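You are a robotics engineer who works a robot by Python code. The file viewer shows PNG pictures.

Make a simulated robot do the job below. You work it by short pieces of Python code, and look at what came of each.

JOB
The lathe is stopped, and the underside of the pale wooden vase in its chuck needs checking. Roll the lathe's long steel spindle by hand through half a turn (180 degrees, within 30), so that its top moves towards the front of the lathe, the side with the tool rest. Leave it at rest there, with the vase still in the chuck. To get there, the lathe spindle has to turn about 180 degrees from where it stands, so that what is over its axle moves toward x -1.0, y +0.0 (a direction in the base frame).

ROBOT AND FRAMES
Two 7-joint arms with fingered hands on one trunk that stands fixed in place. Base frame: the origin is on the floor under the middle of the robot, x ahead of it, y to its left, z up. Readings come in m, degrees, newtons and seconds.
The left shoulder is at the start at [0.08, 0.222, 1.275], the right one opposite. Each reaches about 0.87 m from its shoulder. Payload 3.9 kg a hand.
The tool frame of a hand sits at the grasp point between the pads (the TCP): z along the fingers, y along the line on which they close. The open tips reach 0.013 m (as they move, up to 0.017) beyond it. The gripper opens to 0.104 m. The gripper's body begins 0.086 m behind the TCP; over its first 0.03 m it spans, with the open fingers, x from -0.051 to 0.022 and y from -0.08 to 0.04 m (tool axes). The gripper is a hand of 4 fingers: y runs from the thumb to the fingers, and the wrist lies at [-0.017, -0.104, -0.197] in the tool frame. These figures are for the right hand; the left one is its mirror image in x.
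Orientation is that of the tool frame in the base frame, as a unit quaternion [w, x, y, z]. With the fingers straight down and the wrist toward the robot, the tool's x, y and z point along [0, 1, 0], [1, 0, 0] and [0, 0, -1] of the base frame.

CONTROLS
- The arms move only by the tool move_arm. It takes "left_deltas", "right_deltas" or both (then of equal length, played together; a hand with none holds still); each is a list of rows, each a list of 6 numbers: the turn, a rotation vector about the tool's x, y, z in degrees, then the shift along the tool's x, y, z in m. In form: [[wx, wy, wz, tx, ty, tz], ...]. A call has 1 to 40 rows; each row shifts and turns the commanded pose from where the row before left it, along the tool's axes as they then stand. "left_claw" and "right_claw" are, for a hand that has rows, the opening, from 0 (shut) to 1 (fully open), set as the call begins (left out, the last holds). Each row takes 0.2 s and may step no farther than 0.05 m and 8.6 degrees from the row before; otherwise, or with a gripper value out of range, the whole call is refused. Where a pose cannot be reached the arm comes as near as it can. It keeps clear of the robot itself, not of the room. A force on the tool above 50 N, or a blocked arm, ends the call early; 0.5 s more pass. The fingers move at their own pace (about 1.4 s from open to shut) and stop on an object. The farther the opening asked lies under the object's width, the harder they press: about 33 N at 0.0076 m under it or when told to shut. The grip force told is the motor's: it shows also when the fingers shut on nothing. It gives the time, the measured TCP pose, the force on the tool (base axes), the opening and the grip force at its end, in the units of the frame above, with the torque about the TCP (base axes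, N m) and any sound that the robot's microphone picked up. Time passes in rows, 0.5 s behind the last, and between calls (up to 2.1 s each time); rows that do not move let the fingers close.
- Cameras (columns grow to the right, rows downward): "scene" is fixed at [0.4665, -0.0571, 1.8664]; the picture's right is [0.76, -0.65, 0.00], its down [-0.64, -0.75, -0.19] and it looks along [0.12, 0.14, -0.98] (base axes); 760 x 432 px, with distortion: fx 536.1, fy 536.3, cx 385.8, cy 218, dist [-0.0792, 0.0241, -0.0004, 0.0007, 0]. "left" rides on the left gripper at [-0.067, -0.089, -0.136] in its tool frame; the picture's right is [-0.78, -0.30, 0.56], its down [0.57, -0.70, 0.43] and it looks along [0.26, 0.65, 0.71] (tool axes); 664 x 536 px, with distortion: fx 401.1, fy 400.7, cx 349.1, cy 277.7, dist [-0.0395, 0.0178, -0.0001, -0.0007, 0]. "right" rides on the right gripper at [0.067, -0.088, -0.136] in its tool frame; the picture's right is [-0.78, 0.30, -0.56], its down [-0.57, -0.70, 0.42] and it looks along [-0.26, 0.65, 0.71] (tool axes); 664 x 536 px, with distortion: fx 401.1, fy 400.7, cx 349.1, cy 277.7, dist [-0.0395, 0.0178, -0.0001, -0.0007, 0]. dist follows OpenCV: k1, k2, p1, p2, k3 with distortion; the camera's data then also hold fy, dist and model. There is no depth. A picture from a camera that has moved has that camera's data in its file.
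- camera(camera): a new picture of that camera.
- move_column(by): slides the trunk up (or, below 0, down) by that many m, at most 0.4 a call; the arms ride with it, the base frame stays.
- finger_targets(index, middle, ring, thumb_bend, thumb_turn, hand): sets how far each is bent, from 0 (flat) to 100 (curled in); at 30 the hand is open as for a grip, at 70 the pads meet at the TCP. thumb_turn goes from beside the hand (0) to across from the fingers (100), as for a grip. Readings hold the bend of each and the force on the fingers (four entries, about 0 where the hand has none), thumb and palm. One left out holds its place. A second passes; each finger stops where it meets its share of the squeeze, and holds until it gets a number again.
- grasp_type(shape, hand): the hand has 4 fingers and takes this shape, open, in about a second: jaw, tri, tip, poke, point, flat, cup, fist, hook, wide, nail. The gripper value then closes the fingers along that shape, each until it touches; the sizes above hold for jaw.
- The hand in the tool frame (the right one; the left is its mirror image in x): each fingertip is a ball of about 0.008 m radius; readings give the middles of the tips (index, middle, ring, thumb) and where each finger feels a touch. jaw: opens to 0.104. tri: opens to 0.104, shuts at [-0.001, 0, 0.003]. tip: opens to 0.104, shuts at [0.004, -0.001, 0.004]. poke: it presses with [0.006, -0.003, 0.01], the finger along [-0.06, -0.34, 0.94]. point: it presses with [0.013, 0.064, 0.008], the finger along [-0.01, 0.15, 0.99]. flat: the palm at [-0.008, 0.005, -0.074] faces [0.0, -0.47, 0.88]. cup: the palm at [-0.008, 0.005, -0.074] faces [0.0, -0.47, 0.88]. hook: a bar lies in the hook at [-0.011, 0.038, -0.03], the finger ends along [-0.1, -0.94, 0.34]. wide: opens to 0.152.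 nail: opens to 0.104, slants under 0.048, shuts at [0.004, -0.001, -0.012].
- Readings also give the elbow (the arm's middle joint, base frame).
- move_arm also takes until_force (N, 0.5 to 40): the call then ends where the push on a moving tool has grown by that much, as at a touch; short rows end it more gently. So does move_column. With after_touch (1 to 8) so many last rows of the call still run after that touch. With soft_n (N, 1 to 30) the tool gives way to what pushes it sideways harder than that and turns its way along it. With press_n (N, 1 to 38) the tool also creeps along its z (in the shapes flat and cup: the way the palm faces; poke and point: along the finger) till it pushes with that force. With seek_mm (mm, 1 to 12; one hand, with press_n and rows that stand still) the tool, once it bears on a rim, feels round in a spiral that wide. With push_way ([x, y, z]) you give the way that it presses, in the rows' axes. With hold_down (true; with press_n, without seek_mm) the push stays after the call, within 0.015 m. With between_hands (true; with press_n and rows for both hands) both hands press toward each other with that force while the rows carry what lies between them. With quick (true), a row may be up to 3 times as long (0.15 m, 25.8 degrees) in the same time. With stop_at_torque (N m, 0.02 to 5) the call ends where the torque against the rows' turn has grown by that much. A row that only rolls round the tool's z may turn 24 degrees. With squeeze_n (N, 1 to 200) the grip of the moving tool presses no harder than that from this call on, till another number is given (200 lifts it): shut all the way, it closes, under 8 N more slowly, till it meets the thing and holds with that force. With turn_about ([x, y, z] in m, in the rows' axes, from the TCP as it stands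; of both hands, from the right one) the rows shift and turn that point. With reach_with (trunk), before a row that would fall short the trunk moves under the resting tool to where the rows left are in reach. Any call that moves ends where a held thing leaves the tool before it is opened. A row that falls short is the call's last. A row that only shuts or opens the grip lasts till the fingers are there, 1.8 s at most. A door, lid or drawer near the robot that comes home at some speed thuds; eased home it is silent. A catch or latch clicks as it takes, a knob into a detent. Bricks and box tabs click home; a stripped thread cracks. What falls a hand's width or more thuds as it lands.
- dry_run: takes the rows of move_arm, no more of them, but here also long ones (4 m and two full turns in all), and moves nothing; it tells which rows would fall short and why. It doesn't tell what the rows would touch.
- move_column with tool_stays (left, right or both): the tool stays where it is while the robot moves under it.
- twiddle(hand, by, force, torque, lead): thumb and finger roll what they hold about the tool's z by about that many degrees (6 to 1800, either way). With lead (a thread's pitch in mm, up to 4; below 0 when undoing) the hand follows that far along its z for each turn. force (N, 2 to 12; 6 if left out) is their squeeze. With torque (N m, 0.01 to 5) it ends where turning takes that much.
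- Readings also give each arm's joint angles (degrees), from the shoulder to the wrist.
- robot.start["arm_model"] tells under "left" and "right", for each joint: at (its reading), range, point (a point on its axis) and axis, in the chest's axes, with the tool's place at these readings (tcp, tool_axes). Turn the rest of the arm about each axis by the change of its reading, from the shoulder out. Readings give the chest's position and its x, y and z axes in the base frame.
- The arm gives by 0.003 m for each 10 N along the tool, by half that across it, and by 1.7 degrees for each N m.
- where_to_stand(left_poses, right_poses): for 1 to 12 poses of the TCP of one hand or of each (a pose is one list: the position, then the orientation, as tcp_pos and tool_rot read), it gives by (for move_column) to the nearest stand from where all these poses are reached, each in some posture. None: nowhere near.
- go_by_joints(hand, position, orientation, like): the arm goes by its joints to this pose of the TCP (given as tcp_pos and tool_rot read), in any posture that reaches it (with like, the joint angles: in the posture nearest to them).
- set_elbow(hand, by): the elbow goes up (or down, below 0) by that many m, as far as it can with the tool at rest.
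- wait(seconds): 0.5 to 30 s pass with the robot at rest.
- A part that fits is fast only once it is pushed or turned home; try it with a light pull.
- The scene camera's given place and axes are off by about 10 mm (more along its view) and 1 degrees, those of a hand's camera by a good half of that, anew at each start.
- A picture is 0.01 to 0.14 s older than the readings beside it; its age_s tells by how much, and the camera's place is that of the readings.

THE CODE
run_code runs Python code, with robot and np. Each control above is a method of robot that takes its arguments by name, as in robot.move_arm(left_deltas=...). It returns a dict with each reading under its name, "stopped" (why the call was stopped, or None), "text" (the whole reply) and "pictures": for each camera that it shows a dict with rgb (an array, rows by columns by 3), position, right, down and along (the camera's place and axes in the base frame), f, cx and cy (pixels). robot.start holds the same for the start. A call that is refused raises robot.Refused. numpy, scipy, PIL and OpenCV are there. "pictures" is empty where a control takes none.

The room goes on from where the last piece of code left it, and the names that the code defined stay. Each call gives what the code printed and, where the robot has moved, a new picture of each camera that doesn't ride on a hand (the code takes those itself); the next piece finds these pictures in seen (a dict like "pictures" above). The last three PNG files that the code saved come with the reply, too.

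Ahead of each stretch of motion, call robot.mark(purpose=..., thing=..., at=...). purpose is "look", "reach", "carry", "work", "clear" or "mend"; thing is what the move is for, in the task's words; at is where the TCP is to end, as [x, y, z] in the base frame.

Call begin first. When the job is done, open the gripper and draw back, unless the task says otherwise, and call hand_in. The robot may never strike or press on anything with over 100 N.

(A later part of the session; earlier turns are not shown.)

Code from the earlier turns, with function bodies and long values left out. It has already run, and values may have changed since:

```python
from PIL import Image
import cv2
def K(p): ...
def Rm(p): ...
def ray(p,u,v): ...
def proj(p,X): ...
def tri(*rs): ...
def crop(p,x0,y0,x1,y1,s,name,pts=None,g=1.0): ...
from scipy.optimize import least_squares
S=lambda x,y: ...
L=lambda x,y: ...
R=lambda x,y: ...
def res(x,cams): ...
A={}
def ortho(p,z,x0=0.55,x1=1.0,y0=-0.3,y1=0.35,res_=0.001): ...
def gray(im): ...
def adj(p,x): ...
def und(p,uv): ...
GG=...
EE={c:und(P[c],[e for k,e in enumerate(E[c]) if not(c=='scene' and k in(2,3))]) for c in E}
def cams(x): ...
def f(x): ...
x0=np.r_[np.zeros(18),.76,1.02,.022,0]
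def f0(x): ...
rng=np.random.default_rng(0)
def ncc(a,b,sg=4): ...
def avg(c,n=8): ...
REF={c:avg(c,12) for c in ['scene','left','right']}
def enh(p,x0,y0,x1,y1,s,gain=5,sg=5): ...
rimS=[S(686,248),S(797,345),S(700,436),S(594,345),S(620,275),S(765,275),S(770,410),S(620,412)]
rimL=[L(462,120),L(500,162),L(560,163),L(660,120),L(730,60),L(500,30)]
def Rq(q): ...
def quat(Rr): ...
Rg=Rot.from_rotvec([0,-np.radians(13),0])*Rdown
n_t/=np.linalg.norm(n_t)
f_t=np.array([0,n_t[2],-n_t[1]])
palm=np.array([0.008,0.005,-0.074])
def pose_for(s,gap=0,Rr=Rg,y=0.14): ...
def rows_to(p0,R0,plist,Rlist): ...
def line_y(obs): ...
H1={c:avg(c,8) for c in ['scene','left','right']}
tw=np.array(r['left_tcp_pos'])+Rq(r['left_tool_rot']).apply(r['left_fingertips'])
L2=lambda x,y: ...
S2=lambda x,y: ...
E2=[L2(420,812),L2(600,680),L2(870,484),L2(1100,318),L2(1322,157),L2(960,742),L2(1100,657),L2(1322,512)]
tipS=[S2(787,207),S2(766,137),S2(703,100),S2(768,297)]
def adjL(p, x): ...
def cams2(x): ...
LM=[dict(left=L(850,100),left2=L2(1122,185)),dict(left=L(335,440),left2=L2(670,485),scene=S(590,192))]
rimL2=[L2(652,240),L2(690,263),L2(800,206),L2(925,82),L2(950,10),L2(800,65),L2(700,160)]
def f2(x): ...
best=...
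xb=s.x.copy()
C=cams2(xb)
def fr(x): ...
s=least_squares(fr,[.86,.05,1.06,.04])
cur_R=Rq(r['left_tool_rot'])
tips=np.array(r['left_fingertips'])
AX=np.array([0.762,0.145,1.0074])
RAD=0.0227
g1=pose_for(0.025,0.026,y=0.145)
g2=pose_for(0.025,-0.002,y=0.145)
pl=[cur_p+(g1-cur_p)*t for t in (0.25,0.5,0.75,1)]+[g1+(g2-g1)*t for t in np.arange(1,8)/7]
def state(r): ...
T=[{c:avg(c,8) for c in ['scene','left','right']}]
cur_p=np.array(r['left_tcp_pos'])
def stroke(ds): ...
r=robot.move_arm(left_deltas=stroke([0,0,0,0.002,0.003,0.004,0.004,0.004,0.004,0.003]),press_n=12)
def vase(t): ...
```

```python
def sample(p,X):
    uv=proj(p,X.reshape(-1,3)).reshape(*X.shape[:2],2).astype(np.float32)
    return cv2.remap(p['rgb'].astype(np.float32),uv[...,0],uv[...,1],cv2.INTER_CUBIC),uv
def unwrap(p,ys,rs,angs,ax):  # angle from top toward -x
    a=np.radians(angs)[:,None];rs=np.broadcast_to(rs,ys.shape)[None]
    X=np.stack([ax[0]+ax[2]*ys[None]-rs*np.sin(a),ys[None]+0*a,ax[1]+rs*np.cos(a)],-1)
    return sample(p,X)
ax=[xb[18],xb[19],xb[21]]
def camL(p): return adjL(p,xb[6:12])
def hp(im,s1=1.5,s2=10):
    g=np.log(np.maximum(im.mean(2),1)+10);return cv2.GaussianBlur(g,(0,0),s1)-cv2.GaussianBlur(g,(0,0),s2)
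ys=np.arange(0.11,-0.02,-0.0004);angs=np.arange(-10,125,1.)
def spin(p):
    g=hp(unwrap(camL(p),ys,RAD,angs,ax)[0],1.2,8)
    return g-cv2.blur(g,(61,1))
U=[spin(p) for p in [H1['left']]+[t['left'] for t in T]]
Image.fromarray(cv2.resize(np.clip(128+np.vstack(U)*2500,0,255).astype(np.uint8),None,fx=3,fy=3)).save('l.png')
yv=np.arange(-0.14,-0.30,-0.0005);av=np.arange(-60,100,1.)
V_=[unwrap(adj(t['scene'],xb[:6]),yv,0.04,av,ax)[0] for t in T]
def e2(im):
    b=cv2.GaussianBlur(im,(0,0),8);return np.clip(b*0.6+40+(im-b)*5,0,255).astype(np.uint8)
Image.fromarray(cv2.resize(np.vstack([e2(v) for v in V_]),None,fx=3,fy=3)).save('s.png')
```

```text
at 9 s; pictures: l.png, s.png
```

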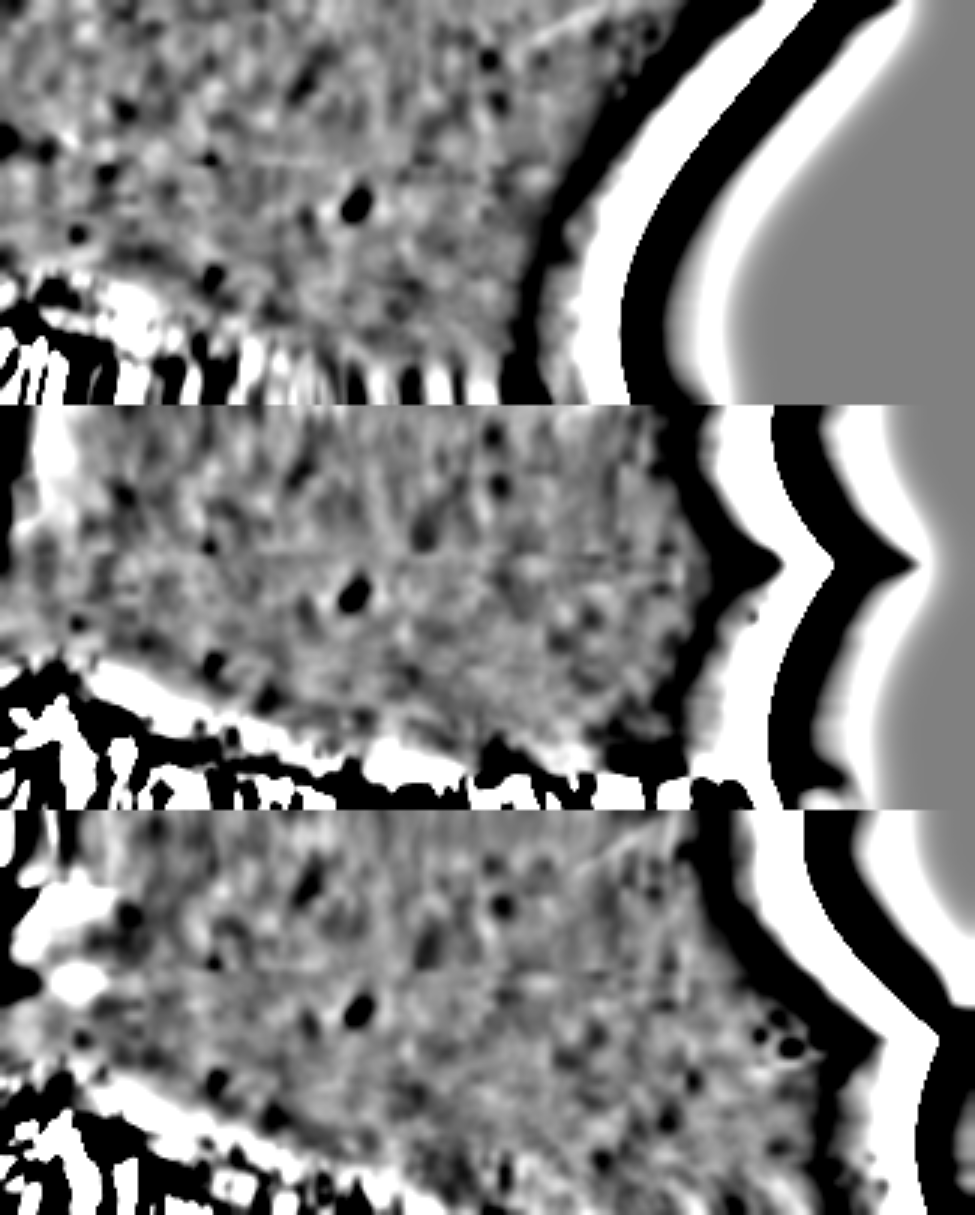

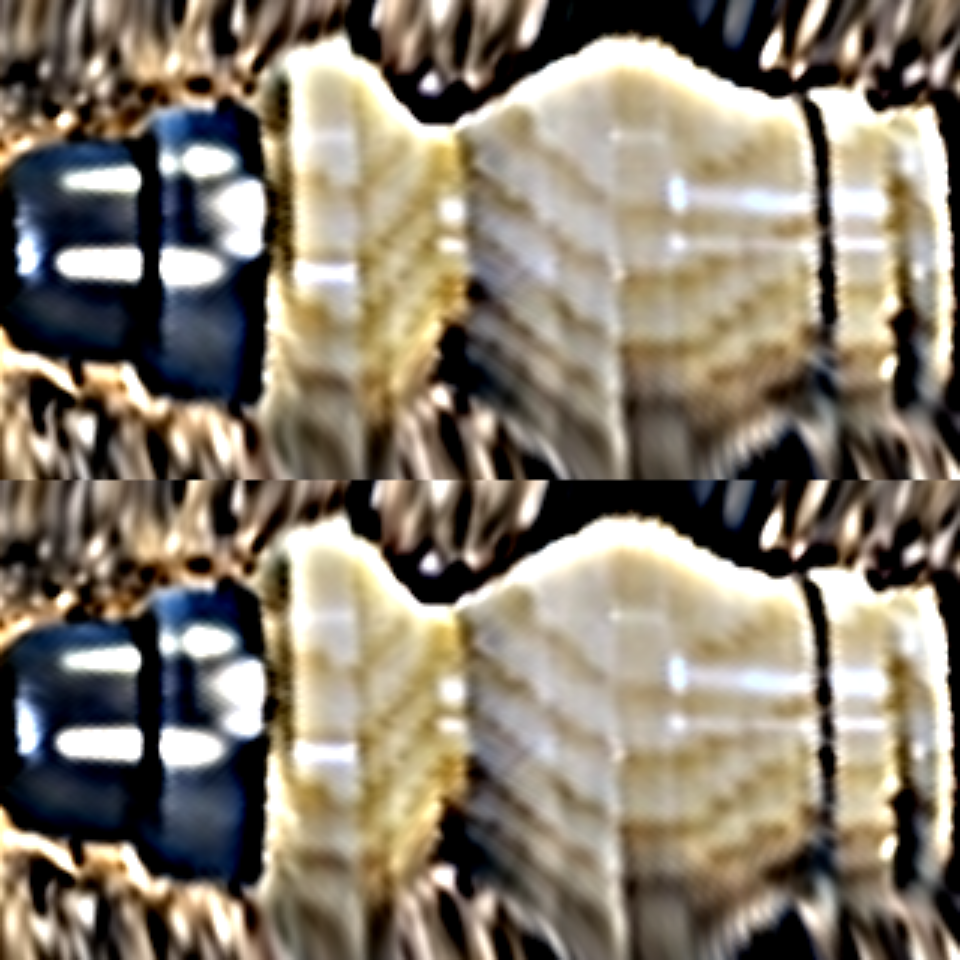

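```python
robot.mark(purpose='mend',thing='lathe spindle',at=[float(v) for v in r['left_tcp_pos']])
r=robot.finger_targets(hand='left',thumb_bend=0,thumb_turn=0);print(r['text']);state(r)
T.append({c:avg(c,8) for c in ['scene','left','right']})
Image.fromarray(T[-1]['left']['rgb'].astype(np.uint8)).resize((1328,1072),Image.LANCZOS).save('l.png')
crop(T[-1]['scene'],300,20,600,260,4,'s.png')
```

```text
time_s: 10.1
left_tcp_pos: [0.7339, 0.1438, 0.9761]
left_tool_rot: [0.082, 0.702, 0.703, 0.078]
left_force: [1.2, 0.7, 2.8]
left_mean force: [2.17, 1.54, 6.51]
left_moment: [-0.09, -0.02, 0.05]
left_gripper_width: 0.1433
left_gripper_force: 1.6
left_shape: fingers
left_bend: [0.0, 0.0, 0.0, 35.0, 3.0]
left_finger forces: [3.2, 0.0, 0.1, 0.0, 0.0, 0.0]
left_fingertips: [[-0.0161, 0.0941, -0.0225], [0.0111, 0.1046, -0.0191], [0.0389, 0.0971, -0.0245], [-0.1062, -0.0246, -0.0731]]
left_touch: [[-0.0136, 0.049, -0.0486], -, -, -]
left_joint angles: [39.8, 29.9, -39.3, 82.6, 12.4, -58.9, 48.9]
left_elbow: [0.2833, 0.3211, 1.0919]
right_tcp_pos: [0.5591, -0.2317, 1.1712]
right_tool_rot: [0.0, 0.707, 0.707, -0.001]
right_force: [0.0, 0.5, 0.3]
right_mean force: [-0.02, -0.09, -0.01]
right_moment: [-0.03, 0.01, 0.01]
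right_gripper_width: 0.1038
right_gripper_force: 0.2
right_shape: jaw
right_bend: [30.0, 30.0, 30.0, 30.0, 98.0]
right_finger forces: [0.0, 0.1, 0.0, 0.0, 0.1, 0.0]
right_fingertips: [[0.0118, 0.059, 0.003], [-0.0112, 0.0601, 0.0038], [-0.0347, 0.0585, -0.0006], [0.0006, -0.0597, 0.0009]]
right_joint angles: [41.0, 71.7, -24.7, 127.0, 59.7, -87.0, 54.3]
right_elbow: [0.2198, -0.4709, 1.2307]
trunk travel left (down, up): [-0.724, 0.216]
chest position: [-0.0004, -0.0007, 1.2711]
chest axes: [[1.0, -0.0005, 0.0002], [0.0005, 1.0, 0.0], [-0.0002, 0.0, 1.0]]
s 0.0494 gap 0.0074 F along,normal [ 0.4 -3. ] tips [ 0.103  0.114  0.105 -0.026] [0.003 0.002 0.    0.015]
at 10 s; pictures: scene, l.png, s.png
```

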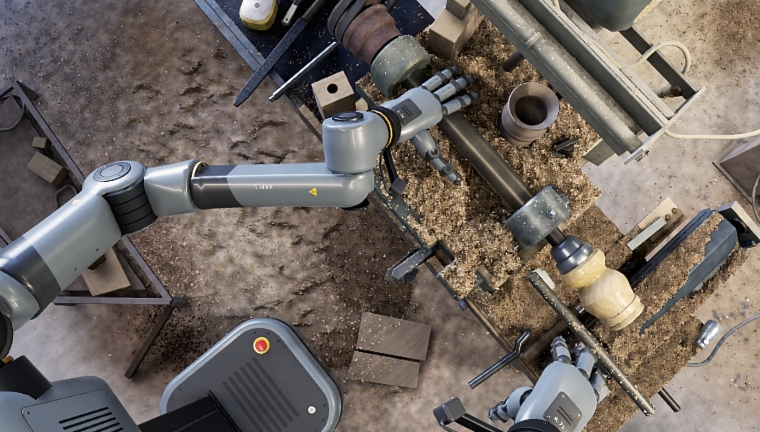

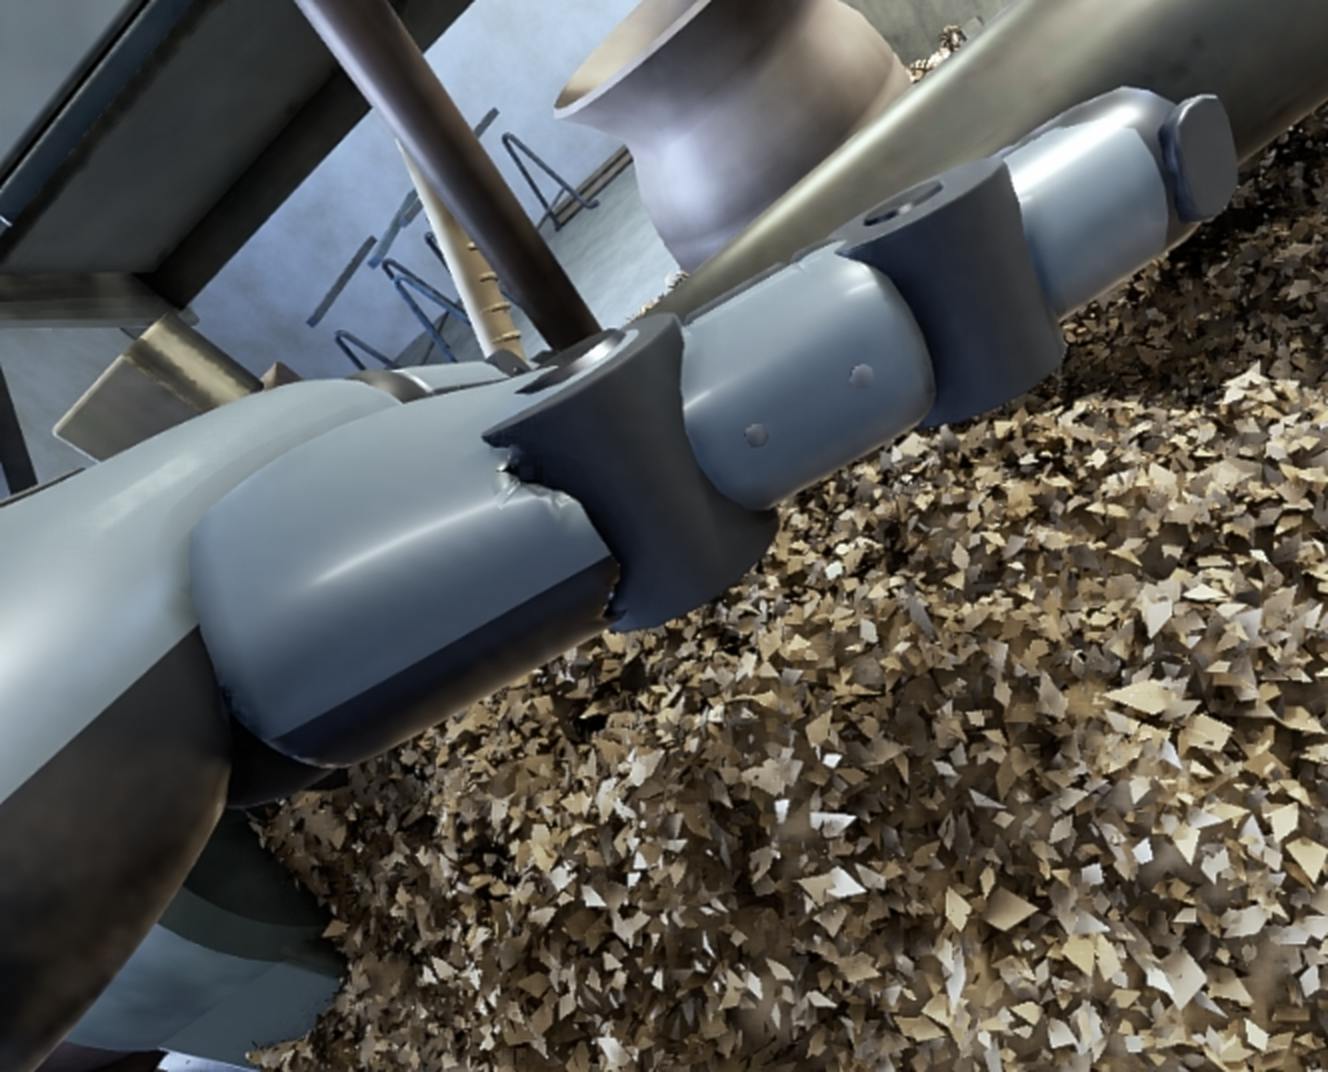

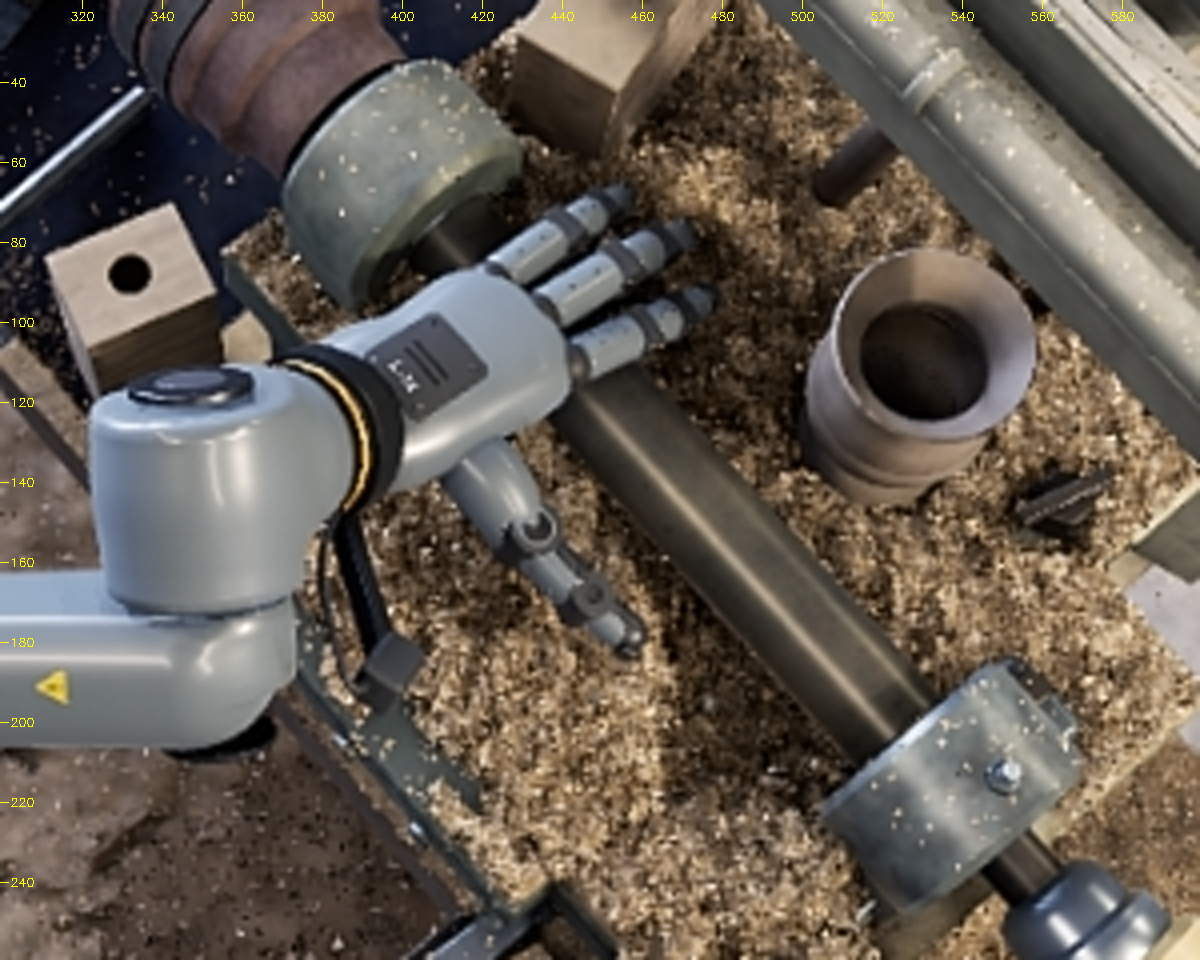

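```python
cur_p=np.array(r['left_tcp_pos'])
robot.mark(purpose='work',thing='lathe spindle',at=[float(v) for v in cur_p-0.06*Rg.apply(f_t)])
r=robot.move_arm(left_deltas=stroke([0,0,0,0,0.002,0.003,0.004,0.004,0.004,0.003]),press_n=20,push_way=[float(v) for v in n_t]);print(r['text']);state(r)
T.append({c:avg(c,8) for c in ['scene','left','right']})
Image.fromarray(T[-1]['left']['rgb'].astype(np.uint8)).save('r.png')
U=[spin(t['left']) for t in T[1:]]
Image.fromarray(cv2.resize(np.clip(128+np.vstack(U)*2500,0,255).astype(np.uint8),None,fx=3,fy=3)).save('l.png')
V_=[unwrap(adj(t['scene'],xb[:6]),yv,0.04,av,ax)[0] for t in T[1:]]
Image.fromarray(cv2.resize(np.vstack([e2(v) for v in V_]),None,fx=2.5,fy=2.5)).save('s.png')
```

```text
time_s: 12.6
left_tcp_pos: [0.7151, 0.1423, 0.9767]
left_tool_rot: [0.09, 0.701, 0.703, 0.084]
left_force: [10.5, -1.2, 16.8]
left_moment: [-0.2, -0.19, 0.13]
left_gripper_width: 0.1468
left_gripper_force: 9.4
left_shape: fingers
left_bend: [0.0, 0.0, 0.0, 36.0, 0.0]
left_finger forces: [17.0, 0.3, 1.4, 0.0, 0.0, 0.0]
left_fingertips: [[-0.0168, 0.1004, -0.0294], [0.0111, 0.1046, -0.0191], [0.0389, 0.0978, -0.0252], [-0.1078, -0.0249, -0.0779]]
left_touch: [[-0.0143, 0.0631, -0.0457], -, [0.037, 0.069, -0.0428], -]
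left_joint angles: [36.1, 30.9, -38.7, 88.2, 9.7, -60.3, 50.5]
left_elbow: [0.2696, 0.336, 1.0839]
right_tcp_pos: [0.5595, -0.2325, 1.1717]
right_tool_rot: [0.0, 0.707, 0.707, -0.001]
right_force: [0.5, -0.5, -0.1]
right_moment: [0.0, 0.0, 0.01]
right_gripper_width: 0.1038
right_gripper_force: 0.0
right_shape: jaw
right_bend: [30.0, 30.0, 30.0, 30.0, 98.0]
right_finger forces: [0.0, 0.0, 0.1, 0.0, 0.1, 0.0]
right_fingertips: [[0.0118, 0.059, 0.003], [-0.0112, 0.0601, 0.0038], [-0.0347, 0.0585, -0.0006], [0.0006, -0.0597, 0.0009]]
right_joint angles: [41.0, 71.7, -24.8, 127.0, 59.7, -86.9, 54.3]
right_elbow: [0.2223, -0.4724, 1.2316]
left joints allow a turn about the tool's z of: [110.0, -110.0]
trunk travel left (down, up): [-0.724, 0.216]
chest position: [-0.0005, 0.0002, 1.2712]
chest axes: [[1.0, 0.0, 0.0009], [0.0, 1.0, 0.0006], [-0.0009, -0.0006, 1.0]]
s 0.0685 gap 0.0038 F along,normal [  6.1 -18.8] tips [ 0.105  0.114  0.105 -0.028] [-0.006  0.002 -0.001  0.011]
at 13 s; pictures: scene, r.png, l.png, s.png
```

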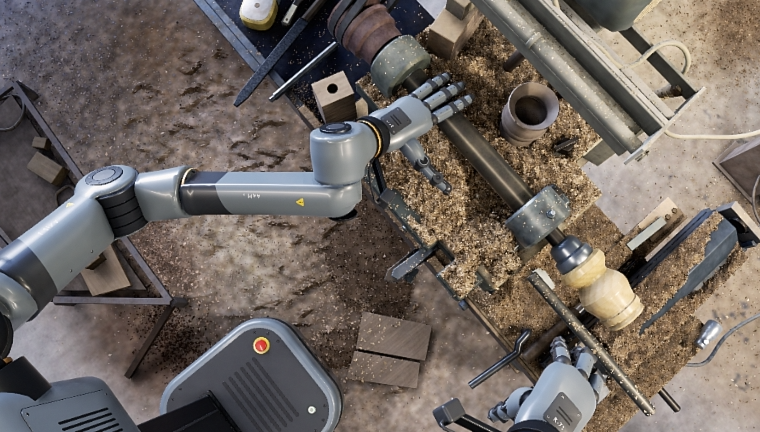

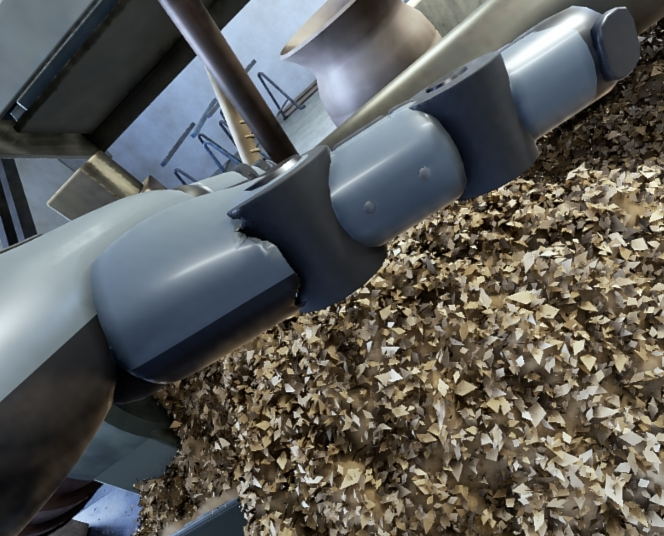

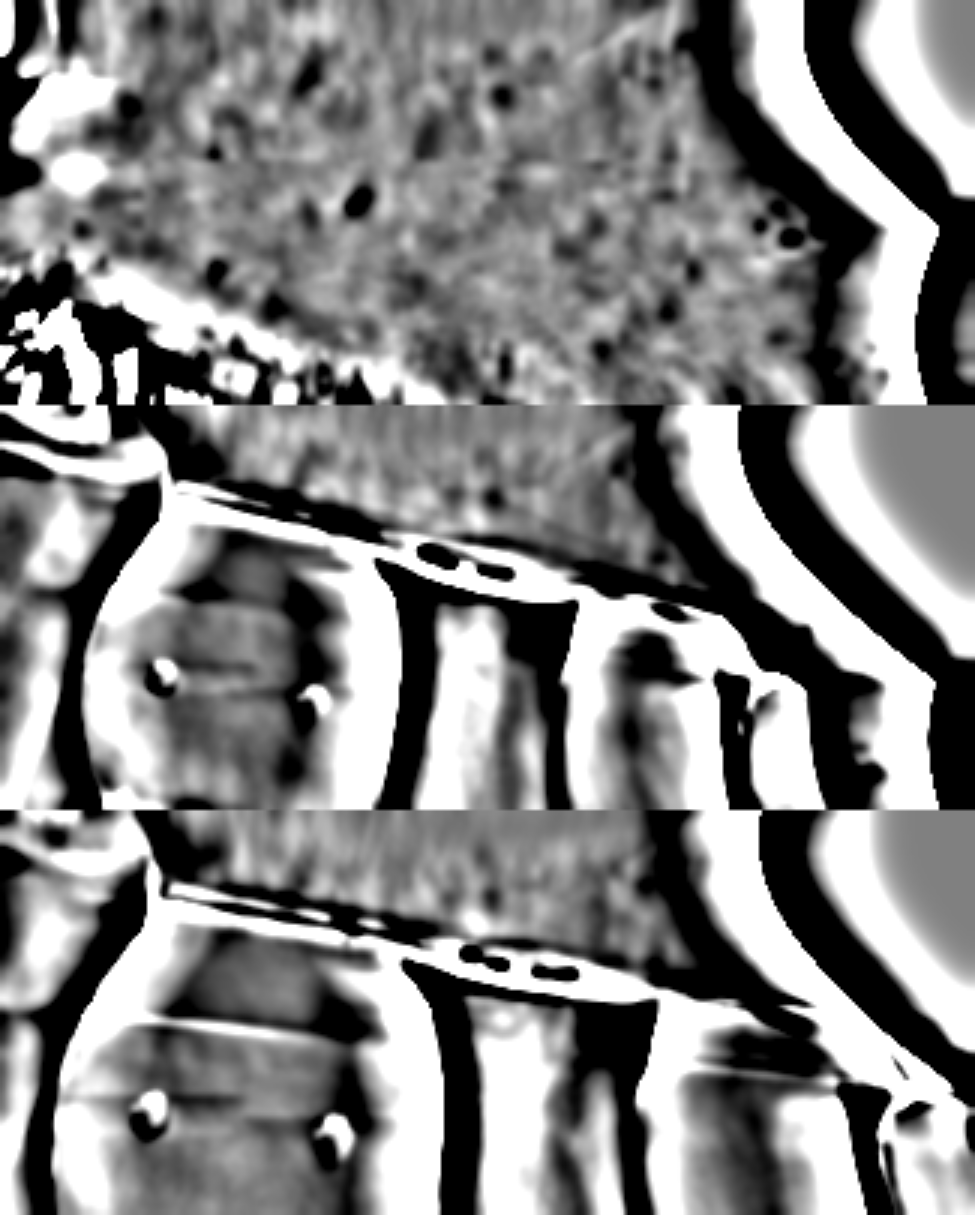

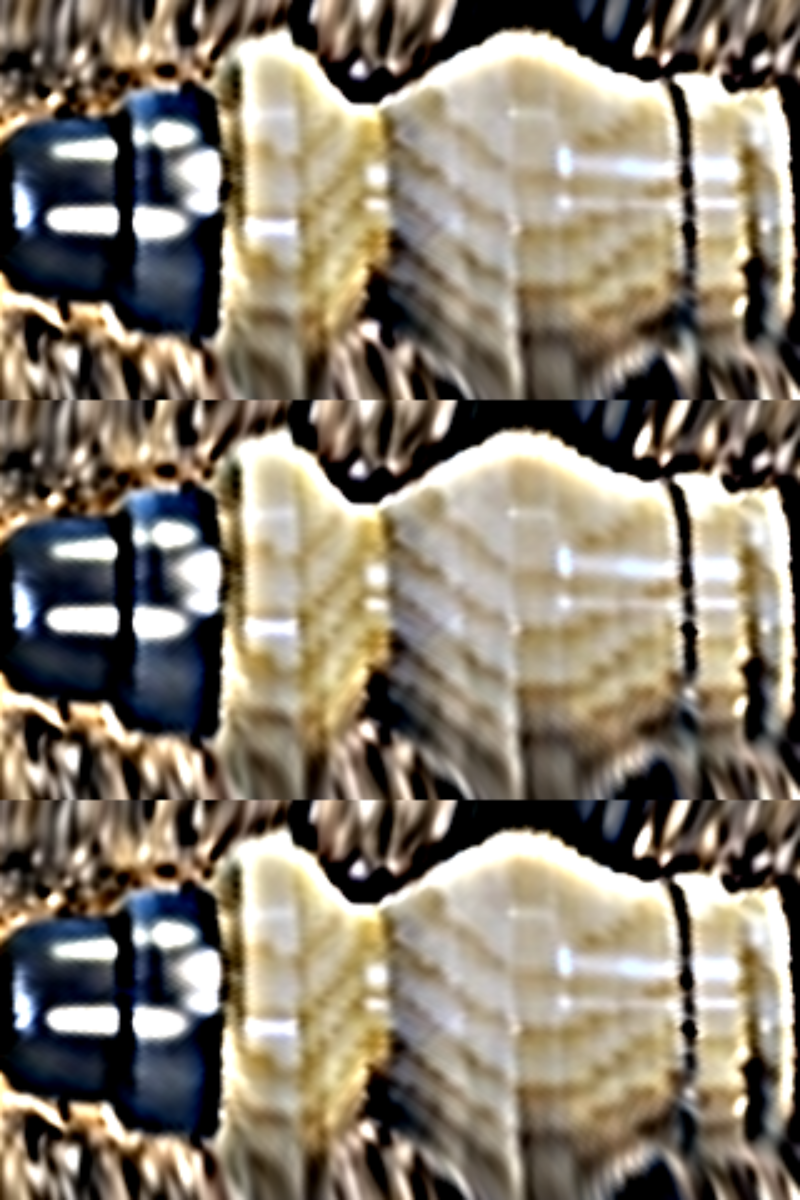

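```python
Cs=lambda p:adj(p,xb[:6])
# vase profile from its outline in the scene picture
yv=np.arange(-0.175,-0.285,-0.0005)
def prof(p):
    o=[]
    rr=np.arange(0.012,0.06,0.0005)
    cam=p['position'];
    for y in yv:
        c=np.array([ax[0]+ax[2]*y,y,ax[1]]);v=cam-c;v[1]=0;v/=np.linalg.norm(v);w=np.array([v[2],0,-v[0]])
        e=[]
        for sgn in (1,-1):
            im,_=sample(p,(c+sgn*rr[:,None]*w)[None]);g=im[0].mean(1)
            g=cv2.GaussianBlur(g[None],(0,0),1.5)[0];e.append(rr[np.argmin(np.diff(g))])
        o.append(e)
    return np.array(o)
pr=prof(Cs(REF['scene']));print(np.c_[yv,pr][::10].round(4))
```

```text
[[-0.175   0.0305  0.0435]
 [-0.18    0.02    0.0395]
 [-0.185   0.0305  0.044 ]
 [-0.19    0.0365  0.0415]
 [-0.195   0.037   0.0445]
 [-0.2     0.037   0.043 ]
 [-0.205   0.035   0.036 ]
 [-0.21    0.0305  0.0465]
 [-0.215   0.026   0.044 ]
 [-0.22    0.0255  0.046 ]
 [-0.225   0.0575  0.0375]
 [-0.23    0.032   0.038 ]
 [-0.235   0.0345  0.0405]
 [-0.24    0.036   0.0535]
 [-0.245   0.0375  0.043 ]
 [-0.25    0.037   0.053 ]
 [-0.255   0.0365  0.043 ]
 [-0.26    0.035   0.0415]
 [-0.265   0.033   0.0395]
 [-0.27    0.0315  0.038 ]
 [-0.275   0.03    0.037 ]
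 [-0.28    0.031   0.038 ]]
at 13 s; pictures: none, as the robot has not moved
```

```python
rv=np.interp(-yv,[.175,.185,.195,.2,.207,.215,.22,.23,.24,.245,.255,.265,.275,.285],[.033,.037,.040,.039,.034,.027,.026,.034,.040,.041,.040,.0365,.0335,.035])
axv=[ax[0]+0.0033,ax[1]-0.001,ax[2]]
av=np.arange(-45,85,0.5)
def vtex(p):
    im=unwrap(Cs(p),yv,rv,av,axv)[0]
    g=np.log(im[...,2]+5)*0.5+np.log(im[...,1]+5)*0.5
    g=cv2.GaussianBlur(g,(0,0),1.2)
    return g-cv2.GaussianBlur(g,(1,0),sigmaX=0.01,sigmaY=12)
def shift(a,b,lo=-10,hi=90):
    out=[]
    for k in range(lo*2,hi*2):
        if k>=0: x,y=a[:len(a)-k],b[k:]
        else: x,y=a[-k:],b[:len(a)+k]
        x=np.clip(x,-.04,.04);y=np.clip(y,-.04,.04)
        out.append(np.corrcoef(x.ravel(),y.ravel())[0,1])
    return np.arange(lo*2,hi*2)/2,np.array(out)
VT=[vtex(REF['scene'])]+[vtex(t['scene']) for t in T]
for v in VT[1:]:
    k,c=shift(VT[0],v);print(k[c.argmax()],c.max().round(2))
Image.fromarray(cv2.resize(np.clip(128+np.hstack([VT[0],VT[2],VT[-1]])*2000,0,255).astype(np.uint8),None,fx=2.3,fy=2.3)).save('s.png')
```

```text
code19:7: RuntimeWarning: invalid value encountered in log
  g=np.log(im[...,2]+5)*0.5+np.log(im[...,1]+5)*0.5
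-10.0 nan
-10.0 nan
-10.0 nan
-10.0 nan
code19:21: RuntimeWarning: invalid value encountered in cast
  Image.fromarray(cv2.resize(np.clip(128+np.hstack([VT[0],VT[2],VT[-1]])*2000,0,255).astype(np.uint8),None,fx=2.3,fy=2.3)).save('s.png')
at 13 s; pictures: s.png
```

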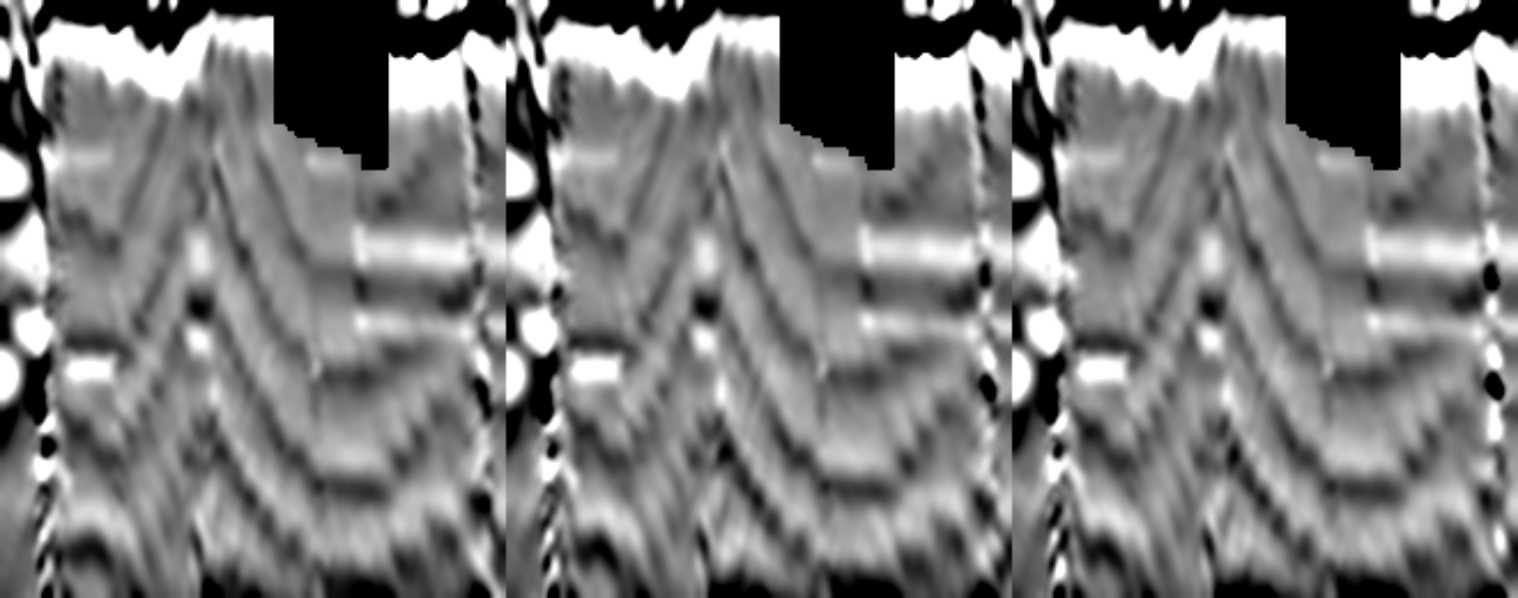

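```python
def touches(r):
    p=np.array(r['left_tcp_pos']);Rr=Rq(r['left_tool_rot'])
    for t in r.get('left_touch',[]) or []:
        try: print('touch world',(p+Rr.apply(np.array(t,float))).round(4))
        except Exception as e: pass
touches(r)
r=robot.move_arm(left_deltas=stroke([0.003,0.004,0.004,0.004,0.004,0.004,0.003,0.002]),press_n=20,push_way=[float(v) for v in n_t]);print(r['text']);state(r);touches(r)
T.append({c:avg(c,8) for c in ['scene','left','right']})
yv=np.arange(-0.187,-0.275,-0.0005)
rv=np.interp(-yv,[.175,.185,.195,.2,.207,.215,.22,.23,.24,.245,.255,.265,.275,.285],[.033,.037,.040,.039,.034,.027,.026,.034,.040,.041,.040,.0365,.0335,.035])
av=np.arange(-28,76,0.5)
def vtex(p):
    im=np.maximum(unwrap(Cs(p),yv,rv,av,axv)[0],1)
    g=np.log(im[...,2]+5)*0.5+np.log(im[...,1]+5)*0.5
    g=cv2.GaussianBlur(g,(0,0),1.2)
    return g-cv2.GaussianBlur(g,(1,0),sigmaX=0.01,sigmaY=12)
VT=[vtex(REF['scene'])]+[vtex(t['scene']) for t in T]
k,c=shift(VT[0],VT[-1],hi=80);print(k[c.argmax()],c.max().round(2))
Image.fromarray(cv2.resize(np.clip(128+np.hstack([VT[0],VT[-1]])*2000,0,255).astype(np.uint8),None,fx=3,fy=3)).save('s.png')
crop(T[-1]['scene'],300,20,600,260,4,'l.png')
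```

```text
touch world [0.7652 0.1286 1.0365]
touch world [0.7715 0.1799 1.0347]
time_s: 14.5
left_tcp_pos: [0.6892, 0.1441, 0.9825]
left_tool_rot: [0.093, 0.701, 0.701, 0.092]
left_force: [10.9, -0.6, 15.9]
left_moment: [-0.01, -0.64, -0.11]
left_gripper_width: 0.1467
left_gripper_force: 9.2
left_shape: fingers
left_bend: [0.0, 0.0, 0.0, 36.0, 0.0]
left_finger forces: [11.2, 3.3, 4.4, 0.0, 0.1, 0.1]
left_fingertips: [[-0.0166, 0.1009, -0.0306], [0.0106, 0.1076, -0.0228], [0.0387, 0.0996, -0.0292], [-0.1078, -0.0249, -0.0779]]
left_touch: [[-0.0153, 0.0852, -0.0328], [0.0109, 0.0926, -0.0294], [0.0397, 0.0924, -0.0284], -]
left_joint angles: [32.0, 32.8, -38.0, 95.7, 7.5, -62.8, 51.3]
left_elbow: [0.2512, 0.3479, 1.0735]
right_tcp_pos: [0.5593, -0.2328, 1.1696]
right_tool_rot: [0.0, 0.707, 0.707, -0.001]
right_force: [-0.3, 0.6, -0.2]
right_moment: [0.01, 0.0, 0.01]
right_gripper_width: 0.1038
right_gripper_force: 0.1
right_shape: jaw
right_bend: [30.0, 30.0, 30.0, 30.0, 98.0]
right_finger forces: [0.1, 0.1, 0.0, 0.1, 0.0, 0.0]
right_fingertips: [[0.0118, 0.059, 0.003], [-0.0112, 0.0601, 0.0038], [-0.0347, 0.0585, -0.0006], [0.0006, -0.0597, 0.0009]]
right_joint angles: [41.0, 71.7, -24.7, 127.0, 59.7, -86.9, 54.3]
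right_elbow: [0.2209, -0.4713, 1.2324]
left joints allow a turn about the tool's z of: [130.0, -130.0]
trunk travel left (down, up): [-0.724, 0.216]
chest position: [-0.0005, -0.0009, 1.2711]
chest axes: [[1.0, -0.0001, 0.0002], [0.0001, 1.0, 0.0006], [-0.0002, -0.0006, 1.0]]
s 0.0957 gap 0.0042 F along,normal [  7. -18.] tips [ 0.105  0.115  0.105 -0.028] [-0.007 -0.003 -0.005  0.011]
touch world [0.763  0.1289 1.0363]
touch world [0.771  0.1551 1.0349]
touch world [0.7711 0.1839 1.0338]
0.0 0.98
at 15 s; pictures: scene, s.png, l.png
```

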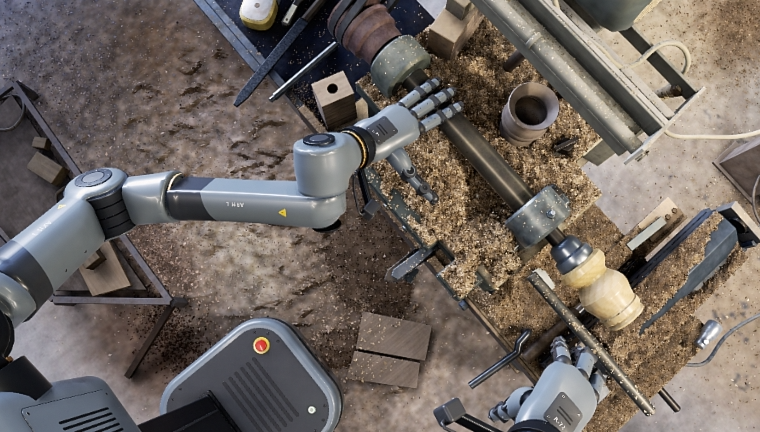

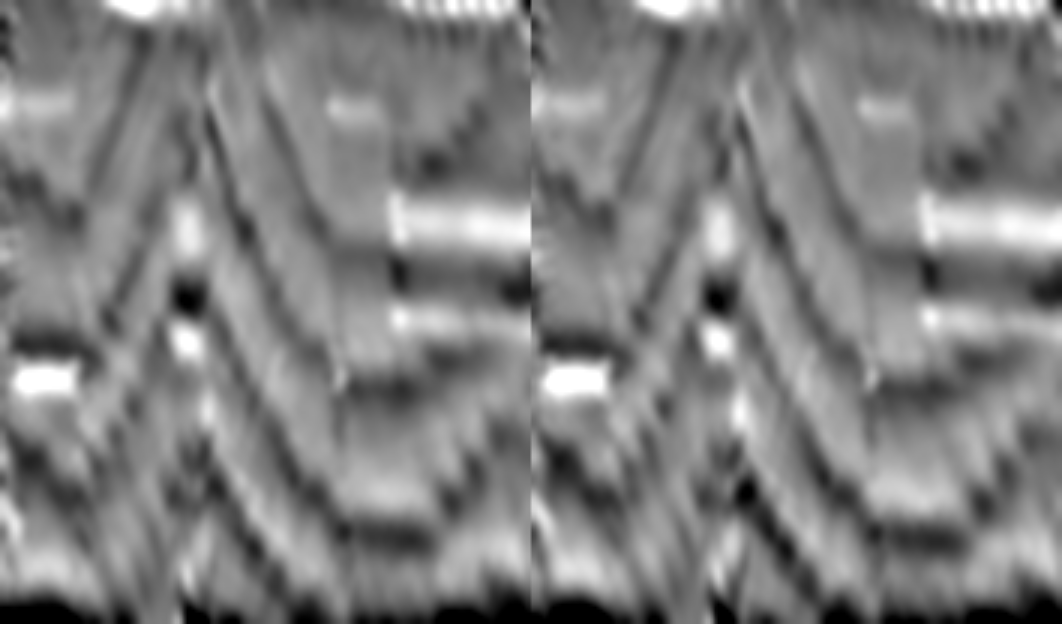

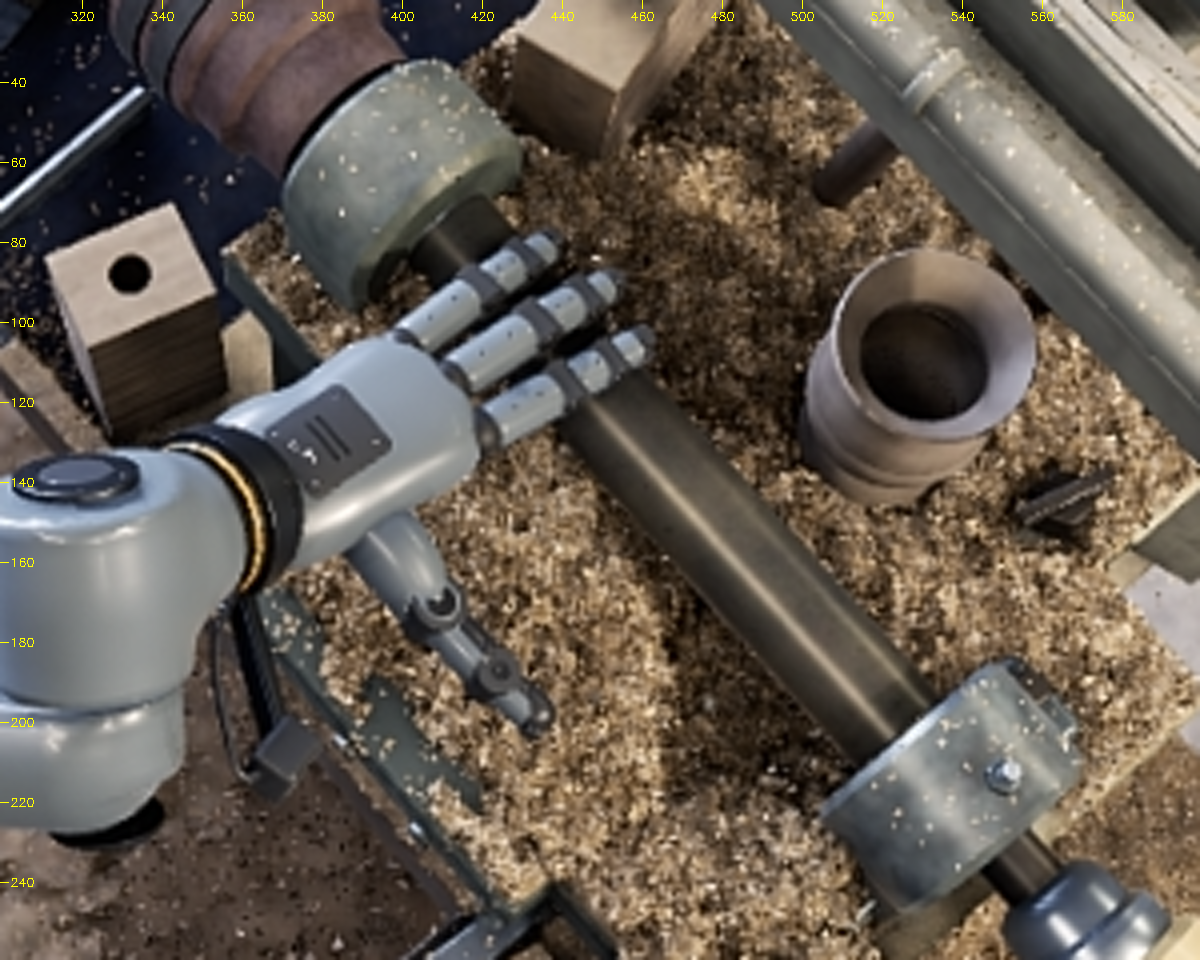

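```python
seq=[REF,H1]+T
def z(t,c,box,s): 
    x0,y0,x1,y1=box;return cv2.resize(t[c]['rgb'][y0:y1,x0:x1],None,fx=s,fy=s,interpolation=cv2.INTER_NEAREST)
box=(540,225,660,345)
ims=[z(t,'scene',box,3) for t in seq]
d=[np.clip(128+(ims[i+1]-ims[i])*8,0,255) for i in range(len(ims)-1)]
Image.fromarray(np.vstack([np.hstack(d[:3]),np.hstack(d[3:6])]).astype(np.uint8)).save('s.png')
box=(310,0,430,120)
ims=[z(t,'scene',box,3) for t in seq]
d=[np.clip(128+(ims[i+1]-ims[i])*8,0,255) for i in range(len(ims)-1)]
Image.fromarray(np.vstack([np.hstack(d[:3]),np.hstack(d[3:6])]).astype(np.uint8)).save('l.png')
```

```text
at 15 s; pictures: s.png, l.png
```

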